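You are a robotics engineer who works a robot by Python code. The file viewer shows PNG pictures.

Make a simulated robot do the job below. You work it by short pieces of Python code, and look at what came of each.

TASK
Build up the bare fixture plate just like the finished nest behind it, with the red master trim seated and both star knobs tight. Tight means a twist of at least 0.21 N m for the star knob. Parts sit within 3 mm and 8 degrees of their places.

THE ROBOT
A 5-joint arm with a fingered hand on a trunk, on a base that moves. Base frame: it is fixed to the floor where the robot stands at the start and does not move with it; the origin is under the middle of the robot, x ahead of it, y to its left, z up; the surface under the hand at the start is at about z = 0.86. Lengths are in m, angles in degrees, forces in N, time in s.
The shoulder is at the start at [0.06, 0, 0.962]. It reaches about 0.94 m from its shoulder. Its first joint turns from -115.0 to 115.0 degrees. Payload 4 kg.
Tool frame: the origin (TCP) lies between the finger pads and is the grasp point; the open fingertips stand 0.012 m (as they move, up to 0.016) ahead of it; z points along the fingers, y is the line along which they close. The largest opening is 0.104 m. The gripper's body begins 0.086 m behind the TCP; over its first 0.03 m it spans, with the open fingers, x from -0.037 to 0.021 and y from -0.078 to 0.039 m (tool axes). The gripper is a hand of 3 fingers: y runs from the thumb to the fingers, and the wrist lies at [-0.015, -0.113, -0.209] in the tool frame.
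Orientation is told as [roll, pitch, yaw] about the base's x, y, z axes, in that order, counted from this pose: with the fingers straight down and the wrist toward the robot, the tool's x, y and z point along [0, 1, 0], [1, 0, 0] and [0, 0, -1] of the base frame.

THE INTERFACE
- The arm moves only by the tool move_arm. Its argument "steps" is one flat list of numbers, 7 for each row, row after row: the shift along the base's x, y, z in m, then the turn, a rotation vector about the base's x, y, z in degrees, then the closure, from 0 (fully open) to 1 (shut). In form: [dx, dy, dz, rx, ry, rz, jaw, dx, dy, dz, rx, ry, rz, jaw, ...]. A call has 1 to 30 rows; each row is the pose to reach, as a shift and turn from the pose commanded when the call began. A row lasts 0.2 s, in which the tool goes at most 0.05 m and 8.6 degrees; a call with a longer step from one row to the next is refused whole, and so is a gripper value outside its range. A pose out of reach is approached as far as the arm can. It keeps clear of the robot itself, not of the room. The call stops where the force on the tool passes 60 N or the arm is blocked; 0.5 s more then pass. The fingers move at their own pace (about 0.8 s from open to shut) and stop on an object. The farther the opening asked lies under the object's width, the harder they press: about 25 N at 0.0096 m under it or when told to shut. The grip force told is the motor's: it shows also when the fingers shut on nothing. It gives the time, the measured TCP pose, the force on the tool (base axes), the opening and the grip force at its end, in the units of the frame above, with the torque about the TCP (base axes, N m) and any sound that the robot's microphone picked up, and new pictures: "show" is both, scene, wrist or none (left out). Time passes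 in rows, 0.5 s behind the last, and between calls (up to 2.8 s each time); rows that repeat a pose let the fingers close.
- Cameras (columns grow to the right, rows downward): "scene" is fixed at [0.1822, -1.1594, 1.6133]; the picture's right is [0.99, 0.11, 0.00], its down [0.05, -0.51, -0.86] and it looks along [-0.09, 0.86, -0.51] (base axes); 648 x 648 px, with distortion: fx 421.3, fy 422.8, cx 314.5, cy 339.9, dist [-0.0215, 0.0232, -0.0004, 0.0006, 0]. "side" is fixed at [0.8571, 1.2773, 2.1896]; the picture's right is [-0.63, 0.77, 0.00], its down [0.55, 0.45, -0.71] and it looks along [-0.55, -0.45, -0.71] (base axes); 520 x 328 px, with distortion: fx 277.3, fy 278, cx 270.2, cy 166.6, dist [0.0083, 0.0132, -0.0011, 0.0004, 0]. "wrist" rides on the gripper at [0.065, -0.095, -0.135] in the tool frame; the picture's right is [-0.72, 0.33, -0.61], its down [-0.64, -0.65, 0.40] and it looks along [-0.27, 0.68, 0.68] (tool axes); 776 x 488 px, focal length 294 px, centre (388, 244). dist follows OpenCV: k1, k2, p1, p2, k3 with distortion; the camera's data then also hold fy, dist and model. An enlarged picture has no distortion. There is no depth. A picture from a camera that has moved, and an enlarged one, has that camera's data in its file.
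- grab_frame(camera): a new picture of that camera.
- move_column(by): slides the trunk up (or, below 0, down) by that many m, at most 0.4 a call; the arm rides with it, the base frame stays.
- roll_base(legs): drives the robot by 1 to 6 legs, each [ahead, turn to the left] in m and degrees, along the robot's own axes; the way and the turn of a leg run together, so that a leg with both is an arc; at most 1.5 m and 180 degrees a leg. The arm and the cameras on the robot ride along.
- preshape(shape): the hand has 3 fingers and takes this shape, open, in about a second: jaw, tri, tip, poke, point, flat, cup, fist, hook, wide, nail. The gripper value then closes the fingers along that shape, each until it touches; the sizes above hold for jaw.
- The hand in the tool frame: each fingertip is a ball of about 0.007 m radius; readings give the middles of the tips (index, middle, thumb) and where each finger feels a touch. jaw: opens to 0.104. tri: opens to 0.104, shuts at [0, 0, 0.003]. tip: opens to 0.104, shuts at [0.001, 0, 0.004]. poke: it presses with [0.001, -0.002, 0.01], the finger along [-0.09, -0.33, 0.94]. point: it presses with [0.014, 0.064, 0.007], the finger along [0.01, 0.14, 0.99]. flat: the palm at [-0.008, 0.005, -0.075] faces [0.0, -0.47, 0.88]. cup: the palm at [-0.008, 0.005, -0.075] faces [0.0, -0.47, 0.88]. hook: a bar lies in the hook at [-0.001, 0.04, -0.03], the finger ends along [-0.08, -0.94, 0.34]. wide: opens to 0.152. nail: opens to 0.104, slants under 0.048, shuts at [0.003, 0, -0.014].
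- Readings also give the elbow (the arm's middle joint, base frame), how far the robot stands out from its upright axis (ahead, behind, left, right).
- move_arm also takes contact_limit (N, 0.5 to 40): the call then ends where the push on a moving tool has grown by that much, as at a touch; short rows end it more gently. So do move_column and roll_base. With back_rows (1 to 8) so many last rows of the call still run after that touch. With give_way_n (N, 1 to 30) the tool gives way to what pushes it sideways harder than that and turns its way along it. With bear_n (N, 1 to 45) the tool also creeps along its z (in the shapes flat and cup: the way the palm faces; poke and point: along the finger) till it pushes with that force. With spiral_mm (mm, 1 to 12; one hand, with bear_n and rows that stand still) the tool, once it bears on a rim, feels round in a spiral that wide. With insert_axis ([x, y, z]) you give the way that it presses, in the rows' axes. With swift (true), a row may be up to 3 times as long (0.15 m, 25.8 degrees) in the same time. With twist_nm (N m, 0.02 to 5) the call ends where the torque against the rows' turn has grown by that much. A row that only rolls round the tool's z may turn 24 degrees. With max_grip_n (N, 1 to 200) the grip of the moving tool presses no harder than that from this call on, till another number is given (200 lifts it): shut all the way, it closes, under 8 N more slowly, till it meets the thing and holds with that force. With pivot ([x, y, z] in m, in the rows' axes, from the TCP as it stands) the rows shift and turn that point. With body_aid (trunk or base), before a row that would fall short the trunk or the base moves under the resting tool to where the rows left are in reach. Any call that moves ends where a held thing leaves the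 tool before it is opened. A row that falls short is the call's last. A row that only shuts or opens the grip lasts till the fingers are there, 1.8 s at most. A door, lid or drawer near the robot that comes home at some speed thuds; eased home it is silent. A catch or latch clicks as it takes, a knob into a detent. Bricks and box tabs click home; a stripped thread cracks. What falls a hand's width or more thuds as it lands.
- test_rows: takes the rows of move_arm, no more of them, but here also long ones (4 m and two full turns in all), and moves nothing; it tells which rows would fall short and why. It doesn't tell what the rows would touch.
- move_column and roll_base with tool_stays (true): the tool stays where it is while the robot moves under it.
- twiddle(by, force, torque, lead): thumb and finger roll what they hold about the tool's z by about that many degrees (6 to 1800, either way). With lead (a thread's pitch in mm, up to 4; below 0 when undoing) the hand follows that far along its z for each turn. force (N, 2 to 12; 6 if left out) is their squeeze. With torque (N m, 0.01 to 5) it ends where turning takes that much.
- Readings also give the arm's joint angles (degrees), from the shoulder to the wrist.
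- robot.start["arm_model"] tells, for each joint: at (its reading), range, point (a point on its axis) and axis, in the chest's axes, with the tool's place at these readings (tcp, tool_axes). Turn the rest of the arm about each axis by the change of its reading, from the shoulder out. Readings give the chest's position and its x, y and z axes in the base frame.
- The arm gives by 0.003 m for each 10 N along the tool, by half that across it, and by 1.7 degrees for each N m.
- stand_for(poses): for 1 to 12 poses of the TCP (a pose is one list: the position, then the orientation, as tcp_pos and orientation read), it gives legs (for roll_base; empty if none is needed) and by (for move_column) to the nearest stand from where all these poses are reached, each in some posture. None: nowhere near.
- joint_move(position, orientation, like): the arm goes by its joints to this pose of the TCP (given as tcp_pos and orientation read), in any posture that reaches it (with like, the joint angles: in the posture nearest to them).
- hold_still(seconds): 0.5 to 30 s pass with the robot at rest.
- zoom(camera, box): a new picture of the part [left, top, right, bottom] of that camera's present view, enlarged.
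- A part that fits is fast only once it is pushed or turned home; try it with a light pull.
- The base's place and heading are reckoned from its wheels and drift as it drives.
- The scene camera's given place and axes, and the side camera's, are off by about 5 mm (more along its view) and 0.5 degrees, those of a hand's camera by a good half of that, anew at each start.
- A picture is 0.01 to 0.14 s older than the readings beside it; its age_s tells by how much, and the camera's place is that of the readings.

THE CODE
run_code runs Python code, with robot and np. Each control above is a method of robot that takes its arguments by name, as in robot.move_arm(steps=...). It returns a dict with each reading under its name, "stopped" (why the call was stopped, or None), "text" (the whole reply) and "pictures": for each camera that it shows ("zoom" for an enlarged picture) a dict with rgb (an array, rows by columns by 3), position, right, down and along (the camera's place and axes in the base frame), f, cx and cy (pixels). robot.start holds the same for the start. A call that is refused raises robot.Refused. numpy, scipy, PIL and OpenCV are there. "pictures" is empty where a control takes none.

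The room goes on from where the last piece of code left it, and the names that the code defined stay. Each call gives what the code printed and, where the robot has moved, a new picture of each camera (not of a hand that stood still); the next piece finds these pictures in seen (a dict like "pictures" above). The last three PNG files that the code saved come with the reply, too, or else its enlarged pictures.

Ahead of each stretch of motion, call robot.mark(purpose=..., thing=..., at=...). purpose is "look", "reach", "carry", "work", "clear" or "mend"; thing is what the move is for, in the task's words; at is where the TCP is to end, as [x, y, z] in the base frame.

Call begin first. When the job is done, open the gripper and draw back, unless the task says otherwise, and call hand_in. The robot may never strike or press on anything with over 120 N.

Request:
begin()

```text
The code runs in /workdir/runs/start0.
time_s: 0.0
tcp_pos: [0.5855, -0.3355, 1.2032]
orientation: [0.2, 0.0, -34.3]
wrist_force: [-0.1, 0.1, -0.3]
ft_torque: [-0.01, 0.01, 0.02]
gripper_width: 0.1039
grasp_force: 0.1
shape: jaw
fingertips: [[0.0057, 0.0579, 0.0027], [-0.0102, 0.0586, 0.0037], [0.0009, -0.0588, 0.0019]]
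joint angles: [33.9, 28.9, 0.0, 38.4, 0.0, 75.7, 0.4]
elbow: [0.2236, -0.1098, 1.2409]
trunk travel left (down, up): [-0.475, 0.515]
robot x, y, heading: [-0.0028, 0.001, 0.1]
stands out: [0.649, 0.286, 0.326, 0.394]
chest position: [-0.0003, 0.0008, 0.9619]
chest axes: [[1.0, 0.0, 0.0], [0.0, 1.0, 0.0], [0.0, 0.0, 1.0]]
at 0 s; pictures: scene, wrist, side
```

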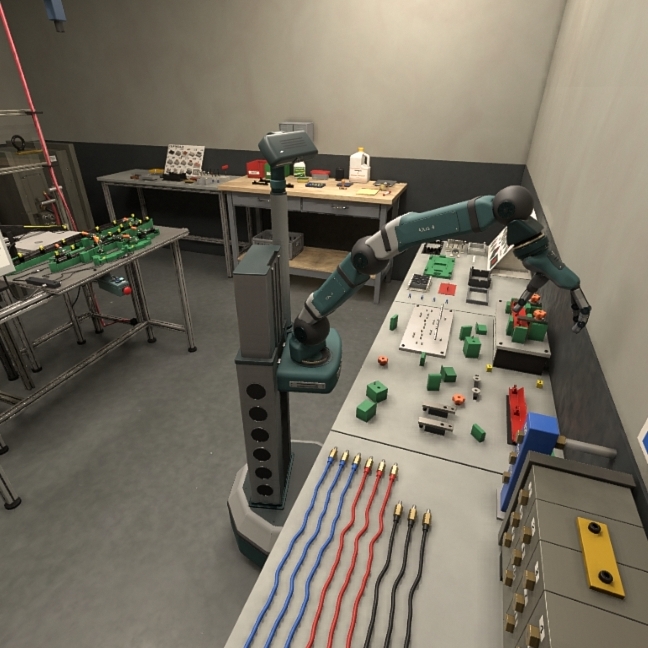

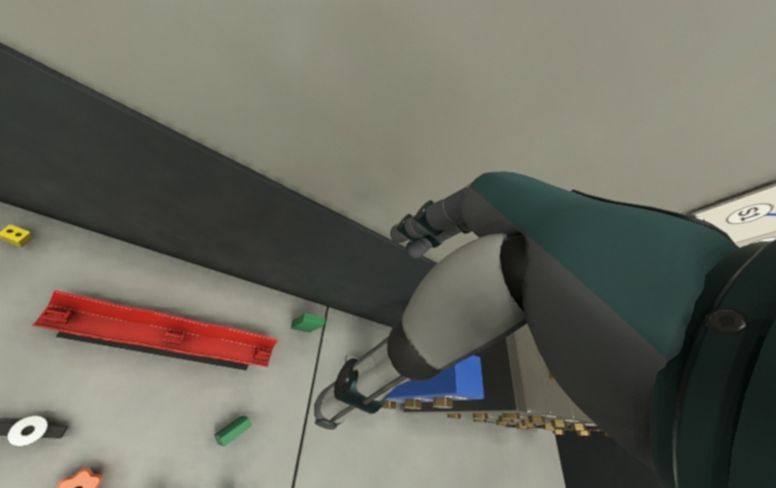

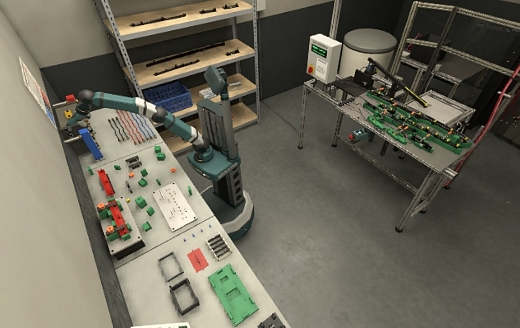

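```python
from PIL import Image
import json
print({k:(v if k!='pictures' else list(v.keys())) for k,v in robot.start.items()})
def save(p,name):
    Image.fromarray(p['rgb']).save(name)
r=robot.zoom(camera='scene',box=[340,270,570,500]); z=r['pictures']['zoom']; print({k:v for k,v in z.items() if k!='rgb'}, z['rgb'].shape); save(z,'a.png')
r=robot.zoom(camera='side',box=[80,140,210,270]); z=r['pictures']['zoom']; print({k:v for k,v in z.items() if k!='rgb'}, z['rgb'].shape); save(z,'b.png')
```

```text
{'stopped': None, 'text': 'time_s: 0.0\ntcp_pos: [0.5855, -0.3355, 1.2032]\norientation: [0.2, 0.0, -34.3]\nwrist_force: [-0.1, 0.1, -0.3]\nft_torque: [-0.01, 0.01, 0.02]\ngripper_width: 0.1039\ngrasp_force: 0.1\nshape: jaw\nfingertips: [[0.0057, 0.0579, 0.0027], [-0.0102, 0.0586, 0.0037], [0.0009, -0.0588, 0.0019]]\njoint angles: [33.9, 28.9, 0.0, 38.4, 0.0, 75.7, 0.4]\nelbow: [0.2236, -0.1098, 1.2409]\ntrunk travel left (down, up): [-0.475, 0.515]\nrobot x, y, heading: [-0.0028, 0.001, 0.1]\nstands out: [0.649, 0.286, 0.326, 0.394]\nchest position: [-0.0003, 0.0008, 0.9619]\nchest axes: [[1.0, 0.0, 0.0], [0.0, 1.0, 0.0], [0.0, 0.0, 1.0]]', 'time_s': 0.0, 'tcp_pos': [0.5855, -0.3355, 1.2032], 'orientation': [0.2, 0.0, -34.3], 'wrist_force': [-0.1, 0.1, -0.3], 'ft_torque': [-0.01, 0.01, 0.02], 'gripper_width': 0.1039, 'grasp_force': 0.1, 'shape': 'jaw', 'fingertips': [[0.0057, 0.0579, 0.0027], [-0.0102, 0.0586, 0.0037], [0.0009, -0.0588, 0.0019]], 'joint angles': [33.9, 28.9, 0.0, 38.4, 0.0, 75.7, 0.4], 'elbow': [0.2236, -0.1098, 1.2409], 'trunk travel left (down, up)': [-0.475, 0.515], 'robot x, y, heading': [-0.0028, 0.001, 0.1], 'stands out': [0.649, 0.286, 0.326, 0.394], 'chest position': [-0.0003, 0.0008, 0.9619], 'chest axes': [[1.0, 0.0, 0.0], [0.0, 1.0, 0.0], [0.0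, 0.0, 1.0]], 'pictures': ['scene', 'wrist', 'side'], 'arm_model': {'at': [33.91, 28.94, 0.0, 38.41, 0.0, 75.65, 0.38], 'range': [[-112.0, 112.0], [-18.0, 155.0], [0.0, 0.0], [2.0, 147.0], [0.0, 0.0], [-115.0, 115.0], [-172.0, 172.0]], 'point': [[0.06, 0.0, -0.0999], [0.06, 0.0, 0.0001], [0.1009, -0.0275, 0.0892], [0.2234, -0.1099, 0.279], [0.2984, -0.1603, 0.3572], [0.4831, -0.2844, 0.4501], [0.518, -0.3079, 0.3942]], 'axis': [[0.0, 0.0, -1.0], [0.5579, 0.8299, 0.0], [0.0, 0.0, 0.0], [0.5579, 0.8299, 0.0], [0.0, 0.0, 0.0], [0.5579, 0.8299, 0.0], [0.4995, -0.3358, -0.7986]], 'slides': [False, False, False, False, False, False, False], 'tcp': [0.5859, -0.335, 0.2409], 'tool_axes': [[0.5623, 0.8269, 0.004], [0.8269, -0.5623, 0.0001], [0.0023, 0.0033, -1.0]]}}
{'position': array([ 0.1822, -1.1594,  1.6133]), 'right': array([0.9944, 0.106 , 0.    ]), 'down': array([ 0.0541, -0.5073, -0.8601]), 'along': array([-0.0912,  0.8552, -0.5102]), 'f': 1181.6, 'cx': -71.6, 'cy': 197.1, 'age_s': 0.081} (648, 648, 3)
{'position': array([0.8571, 1.2773, 2.1896]), 'right': array([-0.6348,  0.7727,  0.    ]), 'down': array([ 0.546 ,  0.4486, -0.7076]), 'along': array([-0.5467, -0.4491, -0.7067]), 'f': 700.8, 'cx': 574.9, 'cy': 66.8, 'age_s': 0.066} (327, 520, 3)
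at 0 s; pictures: a.png, b.png
```

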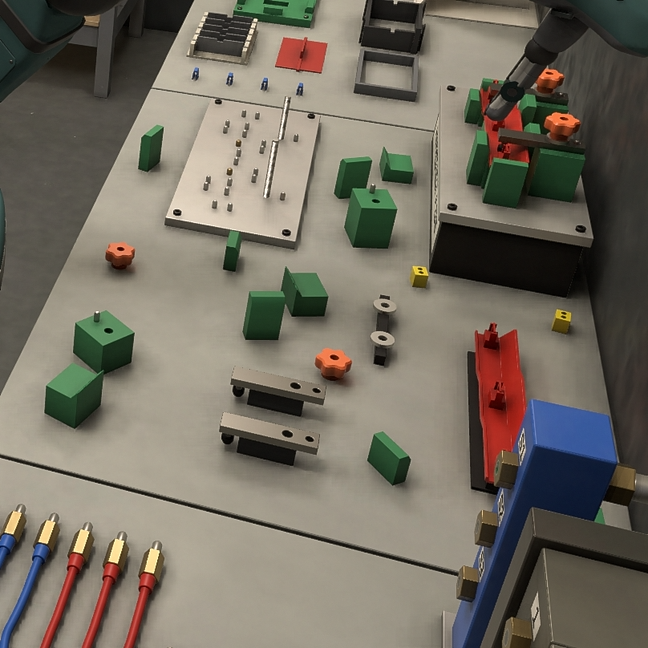

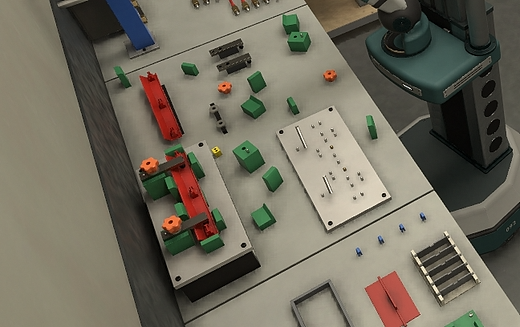

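```python
Z={}
def zoom(cam,box,name):
    r=robot.zoom(camera=cam,box=box); z=r['pictures']['zoom']; Z[name]=z; save(z,name+'.png'); return z
zoom('scene',[470,280,570,380],'s_nest')
zoom('scene',[380,280,480,380],'s_plate')
zoom('side',[88,190,158,260],'d_nest')
```

```text
at 0 s; pictures: s_nest.png, s_plate.png, d_nest.png
```

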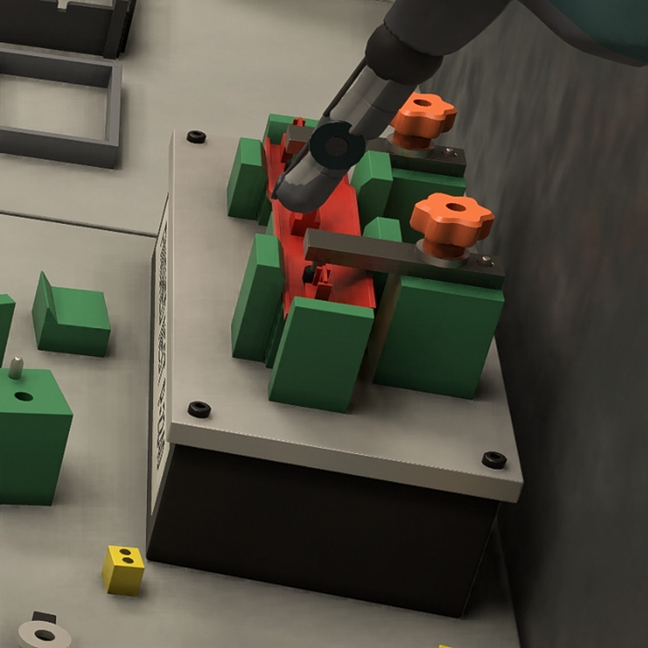

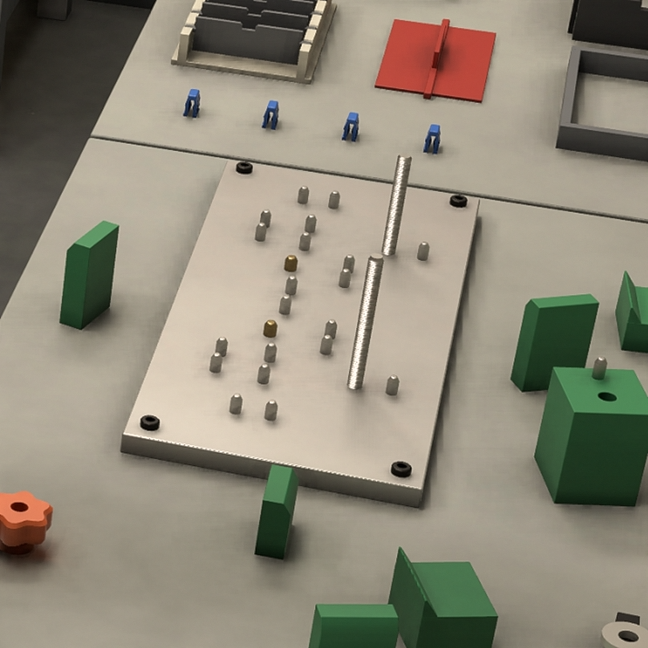

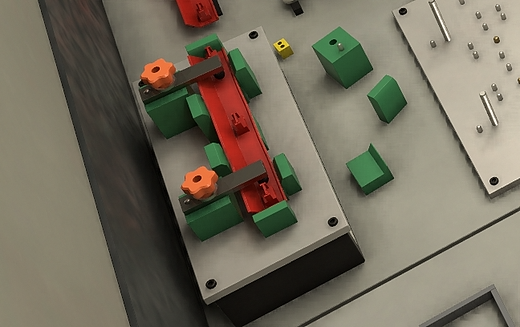

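```python
zoom('scene',[345,345,425,425],'s_a')
zoom('scene',[405,350,485,430],'s_b')
zoom('scene',[440,305,510,375],'s_c')
```

```text
at 0 s; pictures: s_a.png, s_b.png, s_c.png
```

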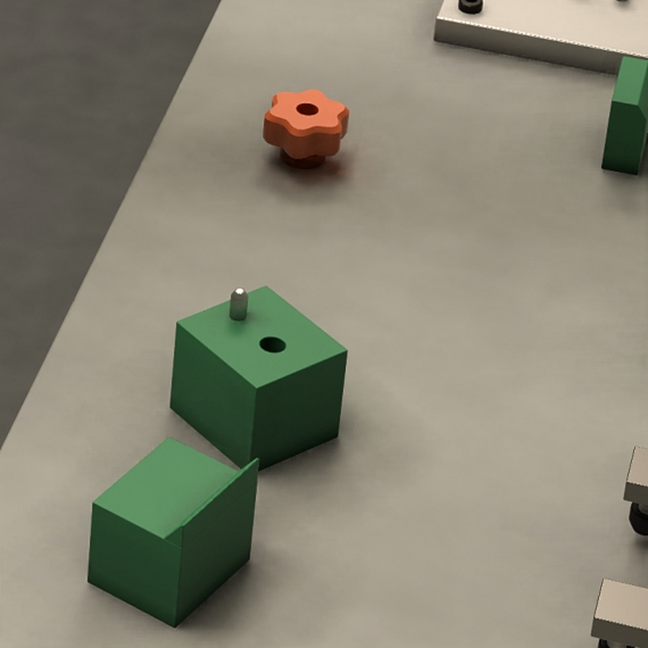

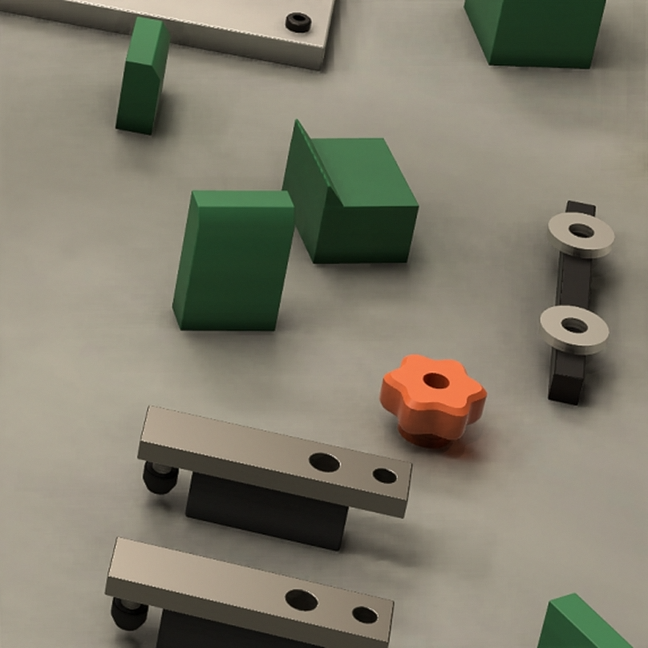

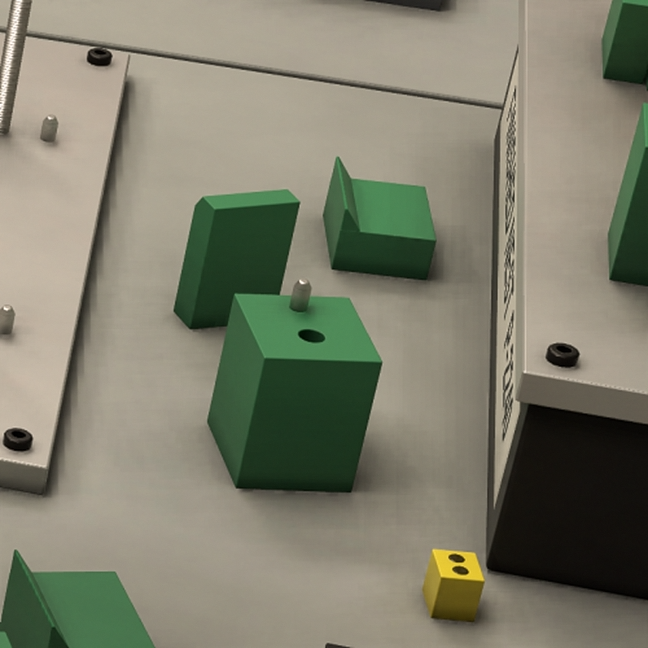

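```python
zoom('scene',[405,385,495,475],'s_d')
zoom('scene',[470,365,560,455],'s_e')
zoom('wrist',[0,200,340,488],'w_a')
```

```text
at 0 s; pictures: s_d.png, s_e.png, w_a.png
```

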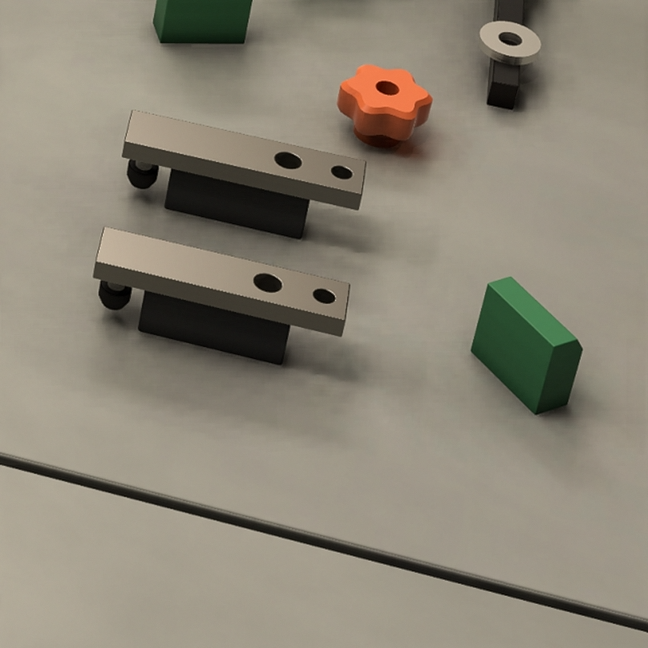

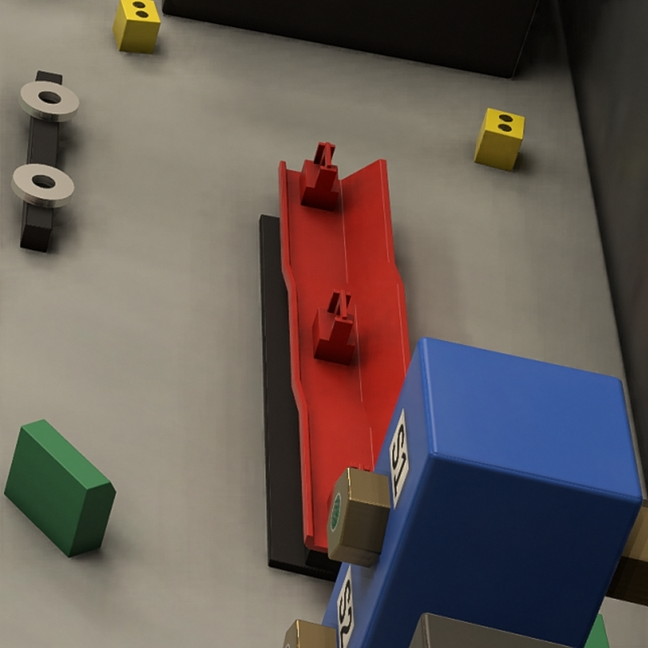

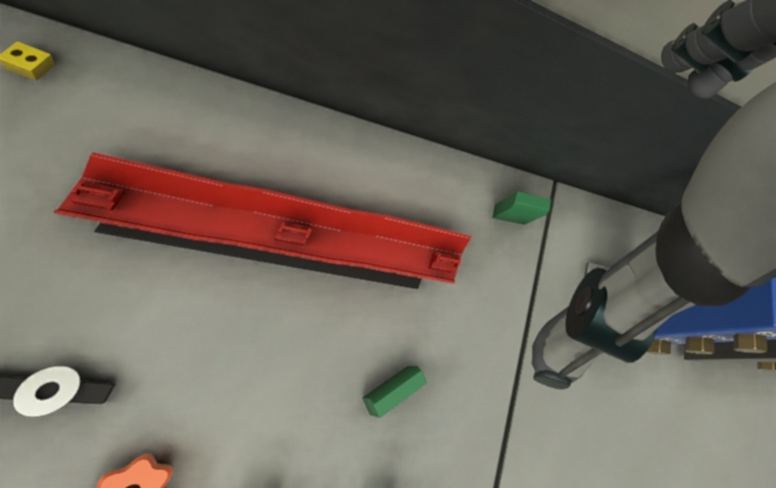

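```python
zoom('side',[88,145,168,195],'d_a')
zoom('side',[115,175,205,232],'d_b')
zoom('side',[88,195,148,255],'d_c')
```

```text
at 0 s; pictures: d_a.png, d_b.png, d_c.png
```

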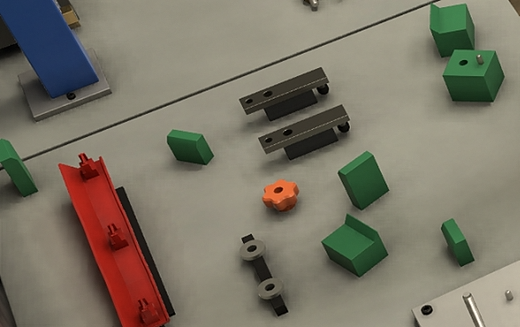

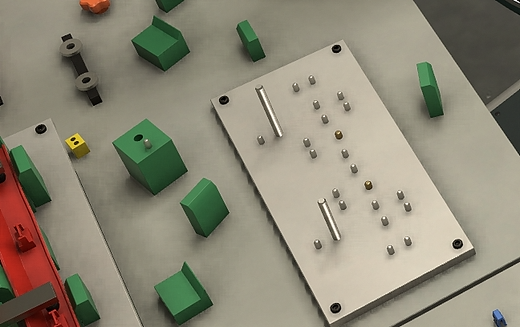

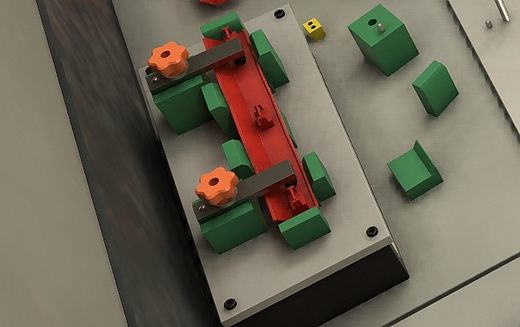

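```python
import time, cv2
from scipy.spatial.transform import Rotation as Rot
from scipy.optimize import least_squares
from PIL import ImageDraw
np.set_printoptions(precision=4,suppress=True,linewidth=150)
for k,v in robot.start['pictures'].items(): print(k,{a:b for a,b in v.items() if a!='rgb'})
def Rc(p): return np.array([p['right'],p['down'],p['along']],float)
def proj(p,P):
    P=np.atleast_2d(np.array(P,float)); q=(P-p['position'])@Rc(p).T
    return np.c_[p['f']*q[:,0]/q[:,2]+p['cx'],p['f']*q[:,1]/q[:,2]+p['cy']]
def ray(p,uv):
    d=np.array([(uv[0]-p['cx'])/p['f'],(uv[1]-p['cy'])/p['f'],1.])@Rc(p); return d/np.linalg.norm(d)
def atz(p,uv,z):
    d=ray(p,uv); return p['position']+d*(z-p['position'][2])/d[2]
def tri(obs):
    A=np.zeros((3,3));b=np.zeros(3)
    for p,uv in obs:
        d=ray(p,uv);M=np.eye(3)-np.outer(d,d);A+=M;b+=M@p['position']
    X=np.linalg.solve(A,b)
    return X,[np.linalg.norm(np.cross(X-p['position'],ray(p,uv))) for p,uv in obs]
def crop(p,box,s,name,pts=None,lines=None,gamma=1.0,tick=10):
    l,t,r,b=[int(v) for v in box]
    im=p['rgb'] if isinstance(p,dict) else p
    im=(255*(im/255.)**gamma).astype(np.uint8)
    im=Image.fromarray(im).crop((l,t,r,b)).resize((int((r-l)*s),int((b-t)*s)),Image.BICUBIC)
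    d=ImageDraw.Draw(im); f=lambda u,v:((u+.5-l)*s,(v+.5-t)*s)
    if tick:
        for u in range((l//tick+1)*tick,r,tick):
            x=f(u,0)[0]; big=u%(tick*5)==0; d.line([x,0,x,10 if big else 4],fill=(255,255,0))
            if big:d.text((x+2,10),str(u),fill=(255,255,0))
        for v in range((t//tick+1)*tick,b,tick):
            y=f(0,v)[1]; big=v%(tick*5)==0; d.line([0,y,10 if big else 4,y],fill=(255,255,0))
            if big:d.text((12,y-5),str(v),fill=(255,255,0))
    for L in (lines or []):
        d.line([f(*q) for q in L],fill=(255,0,255))
    for q in (pts if pts is not None else []):
        x,y=f(*q[:2]); d.line([x-4,y,x+4,y],fill=(0,255,255)); d.line([x,y-4,x,y+4],fill=(0,255,255))
    im.save(name+'.png')
zoom('scene',[498,290,558,350],'s_nest2'); crop(Z['s_nest2'],[0,0,648,648],1.6,'s_nest2',gamma=.7)
zoom('side',[92,195,148,251],'d_nest2'); print(Z['d_nest2']['rgb'].shape,Z['d_nest2']['f']); crop(Z['d_nest2'],[0,0,520,327],2.4,'d_nest2',gamma=.7)
```

```text
scene {'position': array([ 0.1822, -1.1594,  1.6133]), 'right': array([0.9944, 0.106 , 0.    ]), 'down': array([ 0.0541, -0.5073, -0.8601]), 'along': array([-0.0912,  0.8552, -0.5102]), 'f': 421.3, 'cx': 314.5, 'cy': 339.9, 'fy': 422.8, 'dist': array([-0.0215,  0.0232, -0.0004,  0.0006,  0.    ]), 'model': 'radial', 'age_s': 0.081}
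wrist {'position': array([ 0.5436, -0.2272,  1.3389]), 'right': array([-0.1379, -0.7801,  0.6103]), 'down': array([-0.8987, -0.1605, -0.4081]), 'along': array([ 0.4162, -0.6047, -0.6789]), 'f': 293.8, 'cx': 388.0, 'cy': 244.0, 'age_s': 0.031}
side {'position': array([0.8571, 1.2773, 2.1896]), 'right': array([-0.6348,  0.7727,  0.    ]), 'down': array([ 0.546 ,  0.4486, -0.7076]), 'along': array([-0.5467, -0.4491, -0.7067]), 'f': 277.3, 'cx': 270.2, 'cy': 166.6, 'fy': 278.0, 'dist': array([ 0.0083,  0.0132, -0.0011,  0.0004,  0.    ]), 'model': 'radial', 'age_s': 0.066}
(327, 520, 3) 1628.4
at 0 s; pictures: s_nest2.png, d_nest2.png
```

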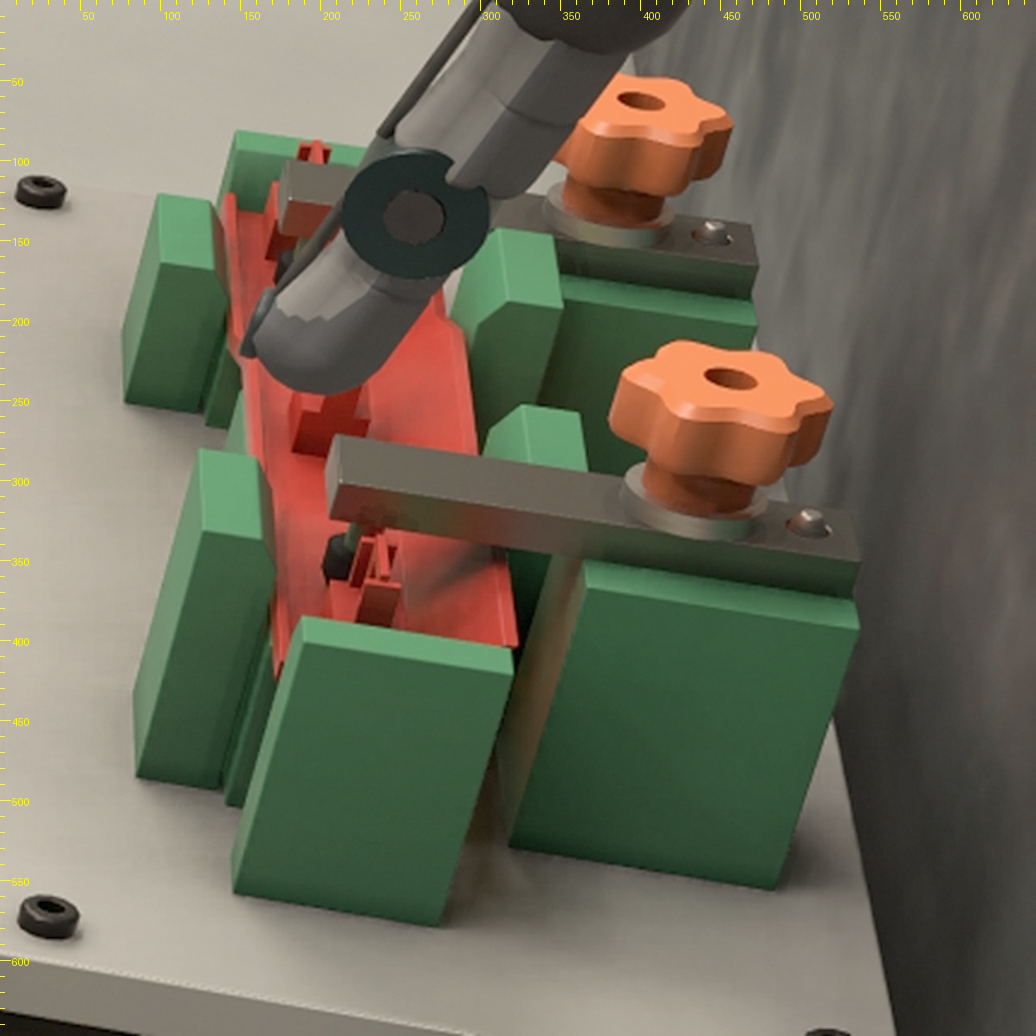

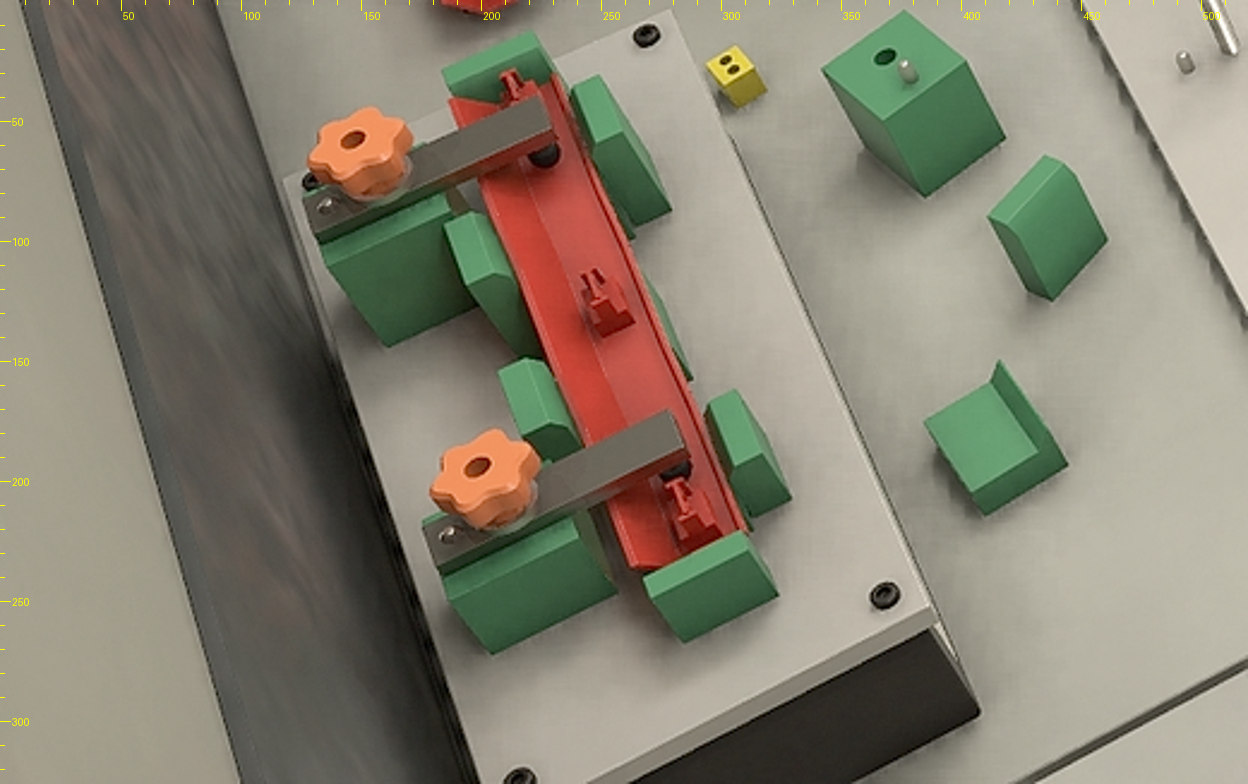

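```python
def mosaic(cam,box,F,tile,step,nrep=1):
    l,t,r,b=box; tl=[]
    for u in np.arange(l,r,step[0]):
        for v in np.arange(t,b,step[1]):
            for _ in range(nrep):
                tl.append(robot.zoom(camera=cam,box=[int(u),int(v),int(u+tile[0]),int(v+tile[1])])['pictures']['zoom'])
            if v+tile[1]>=b: break
        if u+tile[0]>=r: break
    xs=[];ys=[]
    for z in tl:
        h,w=z['rgb'].shape[:2]
        xs+=[(0-z['cx'])/z['f'],(w-1-z['cx'])/z['f']]; ys+=[(0-z['cy'])/z['f'],(h-1-z['cy'])/z['f']]
    cx=-min(xs)*F; cy=-min(ys)*F; W=int((max(xs)-min(xs))*F); H=int((max(ys)-min(ys))*F)
    acc=np.zeros((H,W,3),np.float32); wt=np.zeros((H,W),np.float32)+1e-6
    for z in tl:
        s=F/z['f']; M=np.array([[s,0,cx-s*z['cx']],[0,s,cy-s*z['cy']]])
        h,w=z['rgb'].shape[:2]
        m=np.minimum.outer(np.minimum(np.arange(h),np.arange(h)[::-1]),np.minimum(np.arange(w),np.arange(w)[::-1])).astype(np.float32)
        m=np.clip(m-1,0,30)
        mm=cv2.warpAffine(m,M,(W,H)); acc+=cv2.warpAffine(z['rgb'].astype(np.float32),M,(W,H),flags=cv2.INTER_CUBIC,borderMode=cv2.BORDER_REPLICATE)*mm[...,None]; wt+=mm
    p={k:tl[0][k] for k in ('position','right','down','along')}; p.update(f=F,cx=cx,cy=cy,rgb=np.clip(acc/wt[...,None],0,255).astype(np.uint8)); return p
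t0=time.time()
S0=mosaic('scene',[345,280,565,460],3400.,(80,80),(70,50)); print(S0['rgb'].shape,time.time()-t0)
D0=mosaic('side',[80,140,205,262],2400.,(70,44),(56,39)); print(D0['rgb'].shape,time.time()-t0)
crop(S0,[0,0,S0['rgb'].shape[1],S0['rgb'].shape[0]],.75,'S0',tick=20,gamma=.8)
crop(D0,[0,0,D0['rgb'].shape[1],D0['rgb'].shape[0]],1,'D0',tick=20,gamma=.8)
print(robot.hold_still.__doc__)
```

```text
(1456, 1783, 3) 14.545066118240356
(1050, 1082, 3) 19.802330017089844
None
at 0 s; pictures: S0.png, D0.png
```

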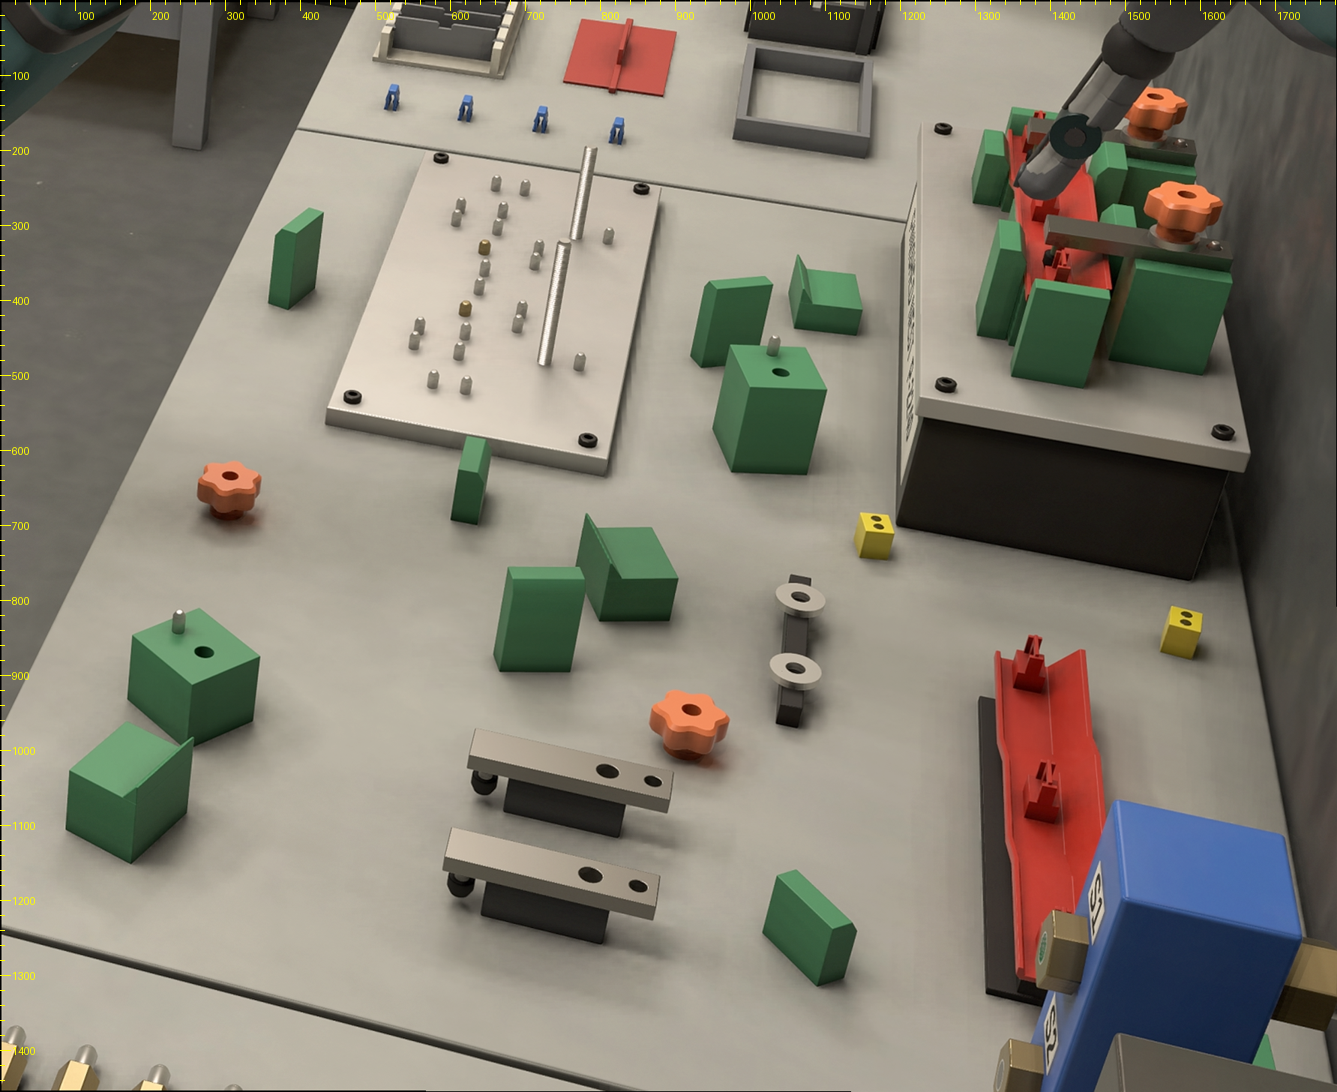

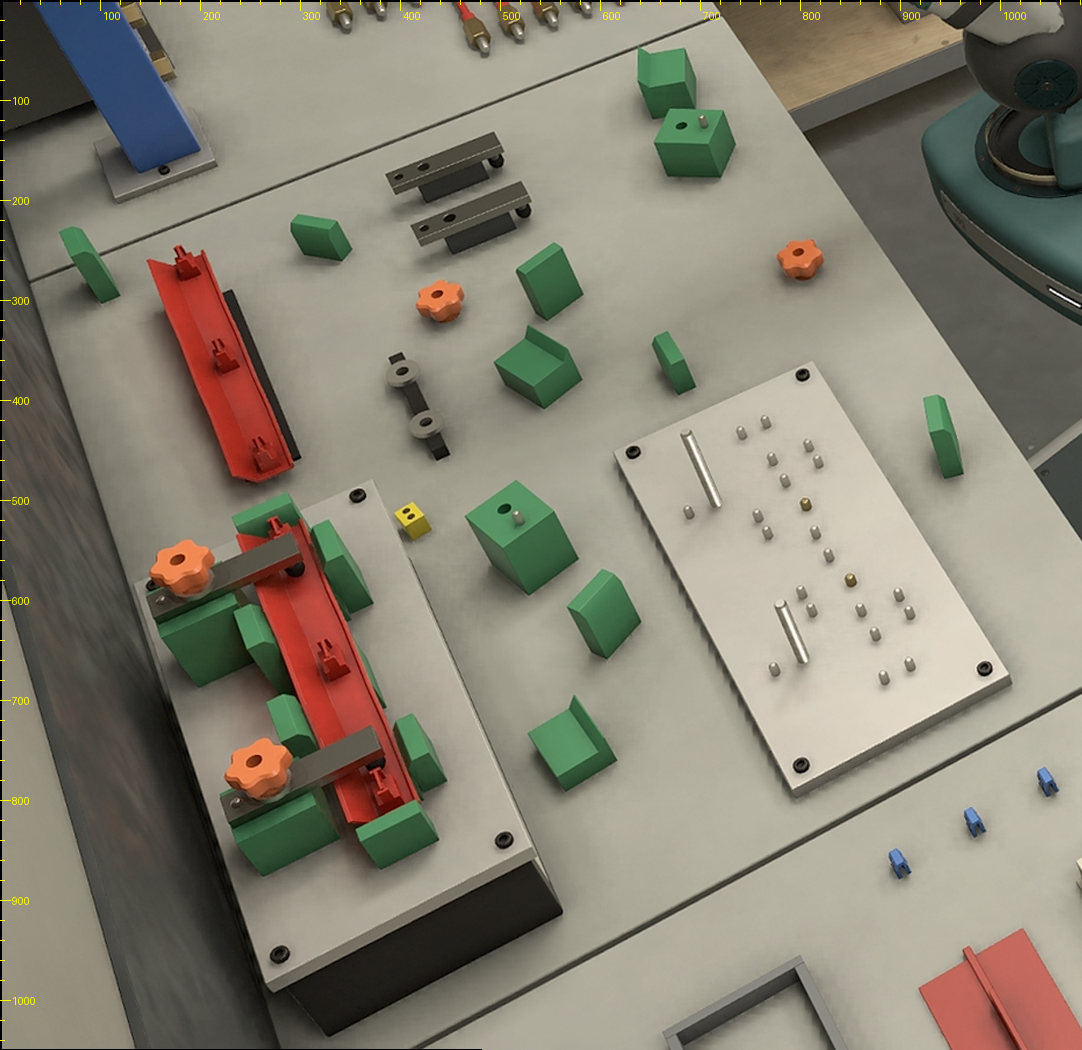

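```python
crop(S0,[420,170,900,650],2.4,'c1',tick=10,gamma=.9)
crop(D0,[600,350,1030,810],2.5,'c2',tick=10,gamma=.9)
```

```text
at 0 s; pictures: c1.png, c2.png
```

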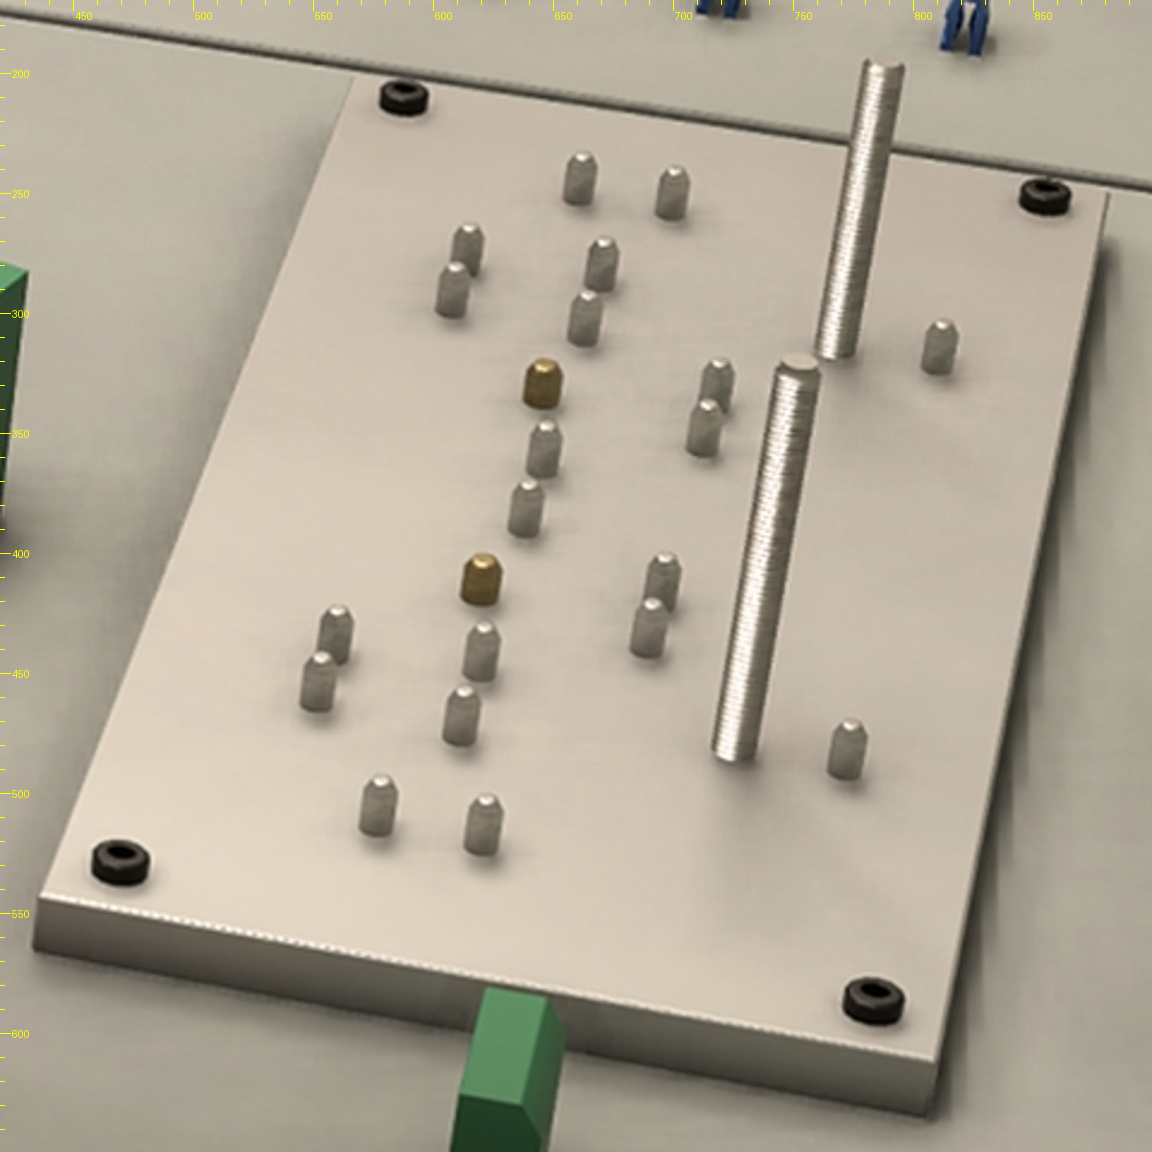

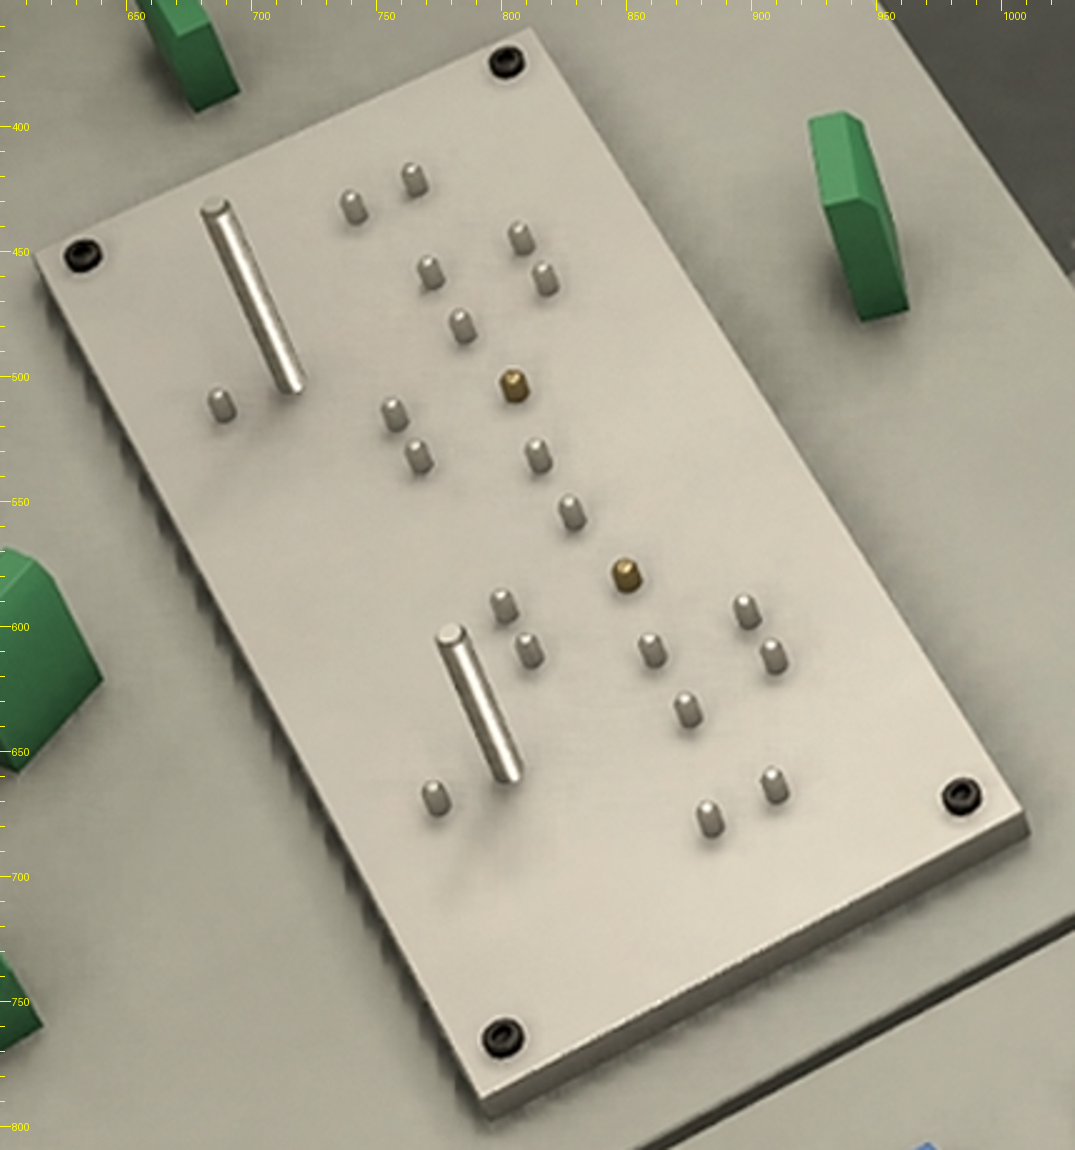

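```python
def cv(box,s): return lambda X,Y:(box[0]+X/s-.5,box[1]+Y/s-.5)
a=cv([420,170],2.4); b=cv([600,350],2.5)
OBS={}
def add(name,cam,uv): OBS.setdefault(name,{})[cam]=uv
T={'eP0':((582,157),(773,772)),'eP1':((675,171),(707,805)),'fP1':((469,228),(772,644)),'fP0':((455,266),(745,599)),
'sP1':((604,242),(686,697)),'sP0':((588,296),(650,638)),'brP':((545,364),(624,565)),'sM1':((547,426),(569,500)),'sM0':((529,484),(536,444)),
'bP1':((719,363),(527,638)),'bP0':((708,404),(501,594)),'brN':((483,559),(512,375)),'bN1':((666,557),(416,444)),'bN0':((653,603),(393,402)),
'sN1':((484,627),(460,314)),'sN0':((464,691),(428,261)),'fN1':((338,610),(543,267)),'fN0':((322,657),(519,227)),'eN0':((381,780),(412,168)),'eN1':((487,799),(351,195)),
'cP':((943,325),(433,786)),'stP':((884,63),(450,633)),'cN':((851,724),(219,393)),'stN':((799,361),(215,206)),
'scFP':((404,92),(961,793)),'scBP':((1045,191),(502,1035)),'scFN':((121,854),(506,59)),'scBN':((874,992),(82,253)),
'kFN':((41,896),(529,28)),'kBN':((936,1060),(34,254)),'kBP':((1110,194),(481,1098)),'kFP':((352,78),(1022,808))}
for k,(s,d) in T.items():
    add(k,'S0',a(*s)); add(k,'D0',b(*d))
    X,e=tri([(S0,a(*s)),(D0,b(*d))]); print(k,X,np.round(e,4))
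crop(S0,[40,580,480,1180],1.9,'c1',tick=10,gamma=.75)
crop(D0,[620,30,860,300],4,'c2',tick=10,gamma=.75)
```

```text
eP0 [0.4581 0.3341 0.8886] [0.0005 0.0005]
eP1 [0.4755 0.3293 0.8888] [0.0005 0.0005]
fP1 [0.4323 0.301  0.8882] [0.0006 0.0006]
fP0 [0.4277 0.2838 0.8884] [0.0006 0.0006]
sP1 [0.4577 0.2973 0.8884] [0.0007 0.0007]
sP0 [0.4518 0.2743 0.8882] [0.0008 0.0008]
brP [0.4408 0.2482 0.8865] [0.0008 0.0008]
sM1 [0.4374 0.2202 0.8881] [0.0011 0.0011]
sM0 [0.4313 0.1974 0.8879] [0.0013 0.0013]
bP1 [0.4728 0.249  0.8881] [0.0011 0.0011]
bP0 [0.4684 0.2319 0.8882] [0.0011 0.0011]
brN [0.4202 0.171  0.8861] [0.0014 0.0014]
bN1 [0.4525 0.172  0.8879] [0.0016 0.0016]
bN0 [0.4478 0.1548 0.8877] [0.0018 0.0018]
sN1 [0.4169 0.1432 0.8875] [0.0016 0.0016]
sN0 [0.4108 0.1201 0.8872] [0.0017 0.0017]
fN1 [0.3916 0.147  0.8873] [0.0016 0.0016]
fN0 [0.387  0.1297 0.8872] [0.0017 0.0017]
eN0 [0.393  0.0878 0.887 ] [0.0019 0.0019]
eN1 [0.4103 0.083  0.8872] [0.0021 0.0021]
cP [0.5174 0.269  0.8883] [0.0011 0.0011]
stP [0.4995 0.2739 0.9404] [0.0008 0.0008]
cN [0.4766 0.1149 0.8876] [0.0022 0.0022]
stN [0.4589 0.1207 0.9555] [0.0017 0.0017]
scFP [0.4286 0.3729 0.8824] [0.0002 0.0002]
scBP [0.5501 0.3407 0.8826] [0.0004 0.0004]
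scFN [0.3479 0.0686 0.8807] [0.0018 0.0018]
scBN [0.4695 0.0363 0.8809] [0.0024 0.0024]
kFN [0.3343 0.06   0.8765] [0.0016 0.0016]
kBN [0.4777 0.0223 0.877 ] [0.0028 0.0028]
kBP [0.5642 0.3489 0.8788] [0.0009 0.0009]
kFP [0.4201 0.3862 0.8786] [0.0004 0.0004]
at 0 s; pictures: c1.png, c2.png
```

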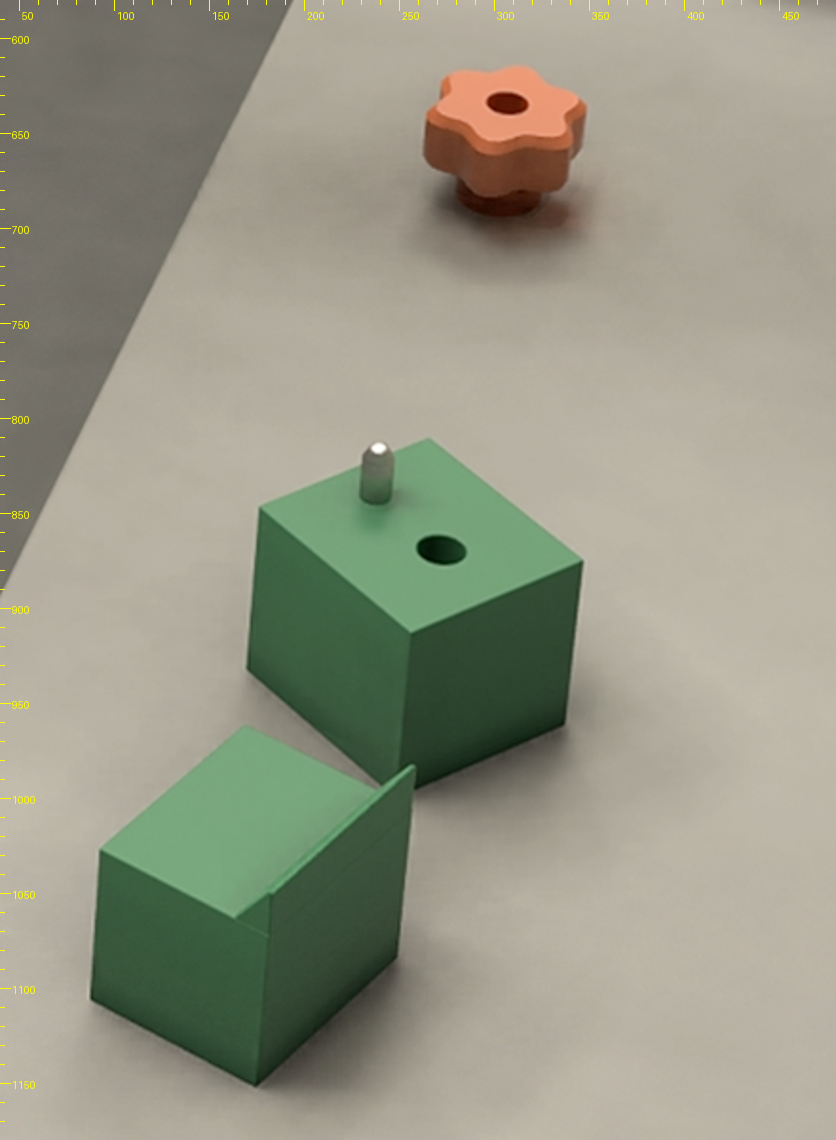

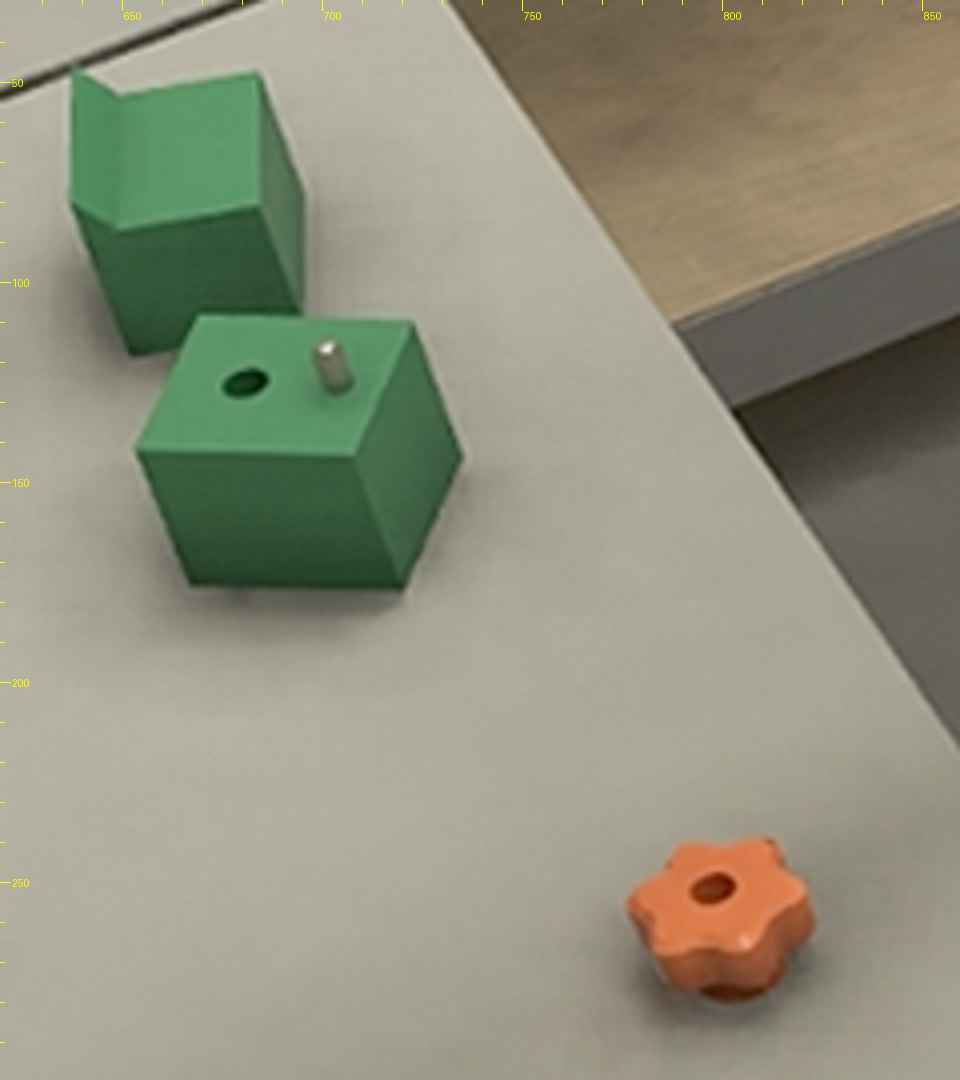

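```python
crop(S0,[570,560,1140,1030],2.1,'c1',tick=10,gamma=.7)
crop(D0,[370,220,720,480],3.4,'c2',tick=10,gamma=.7)
crop(S0,[900,320,1220,770],2.6,'c3',tick=10,gamma=.7)
```

```text
at 0 s; pictures: c1.png, c2.png, c3.png
```

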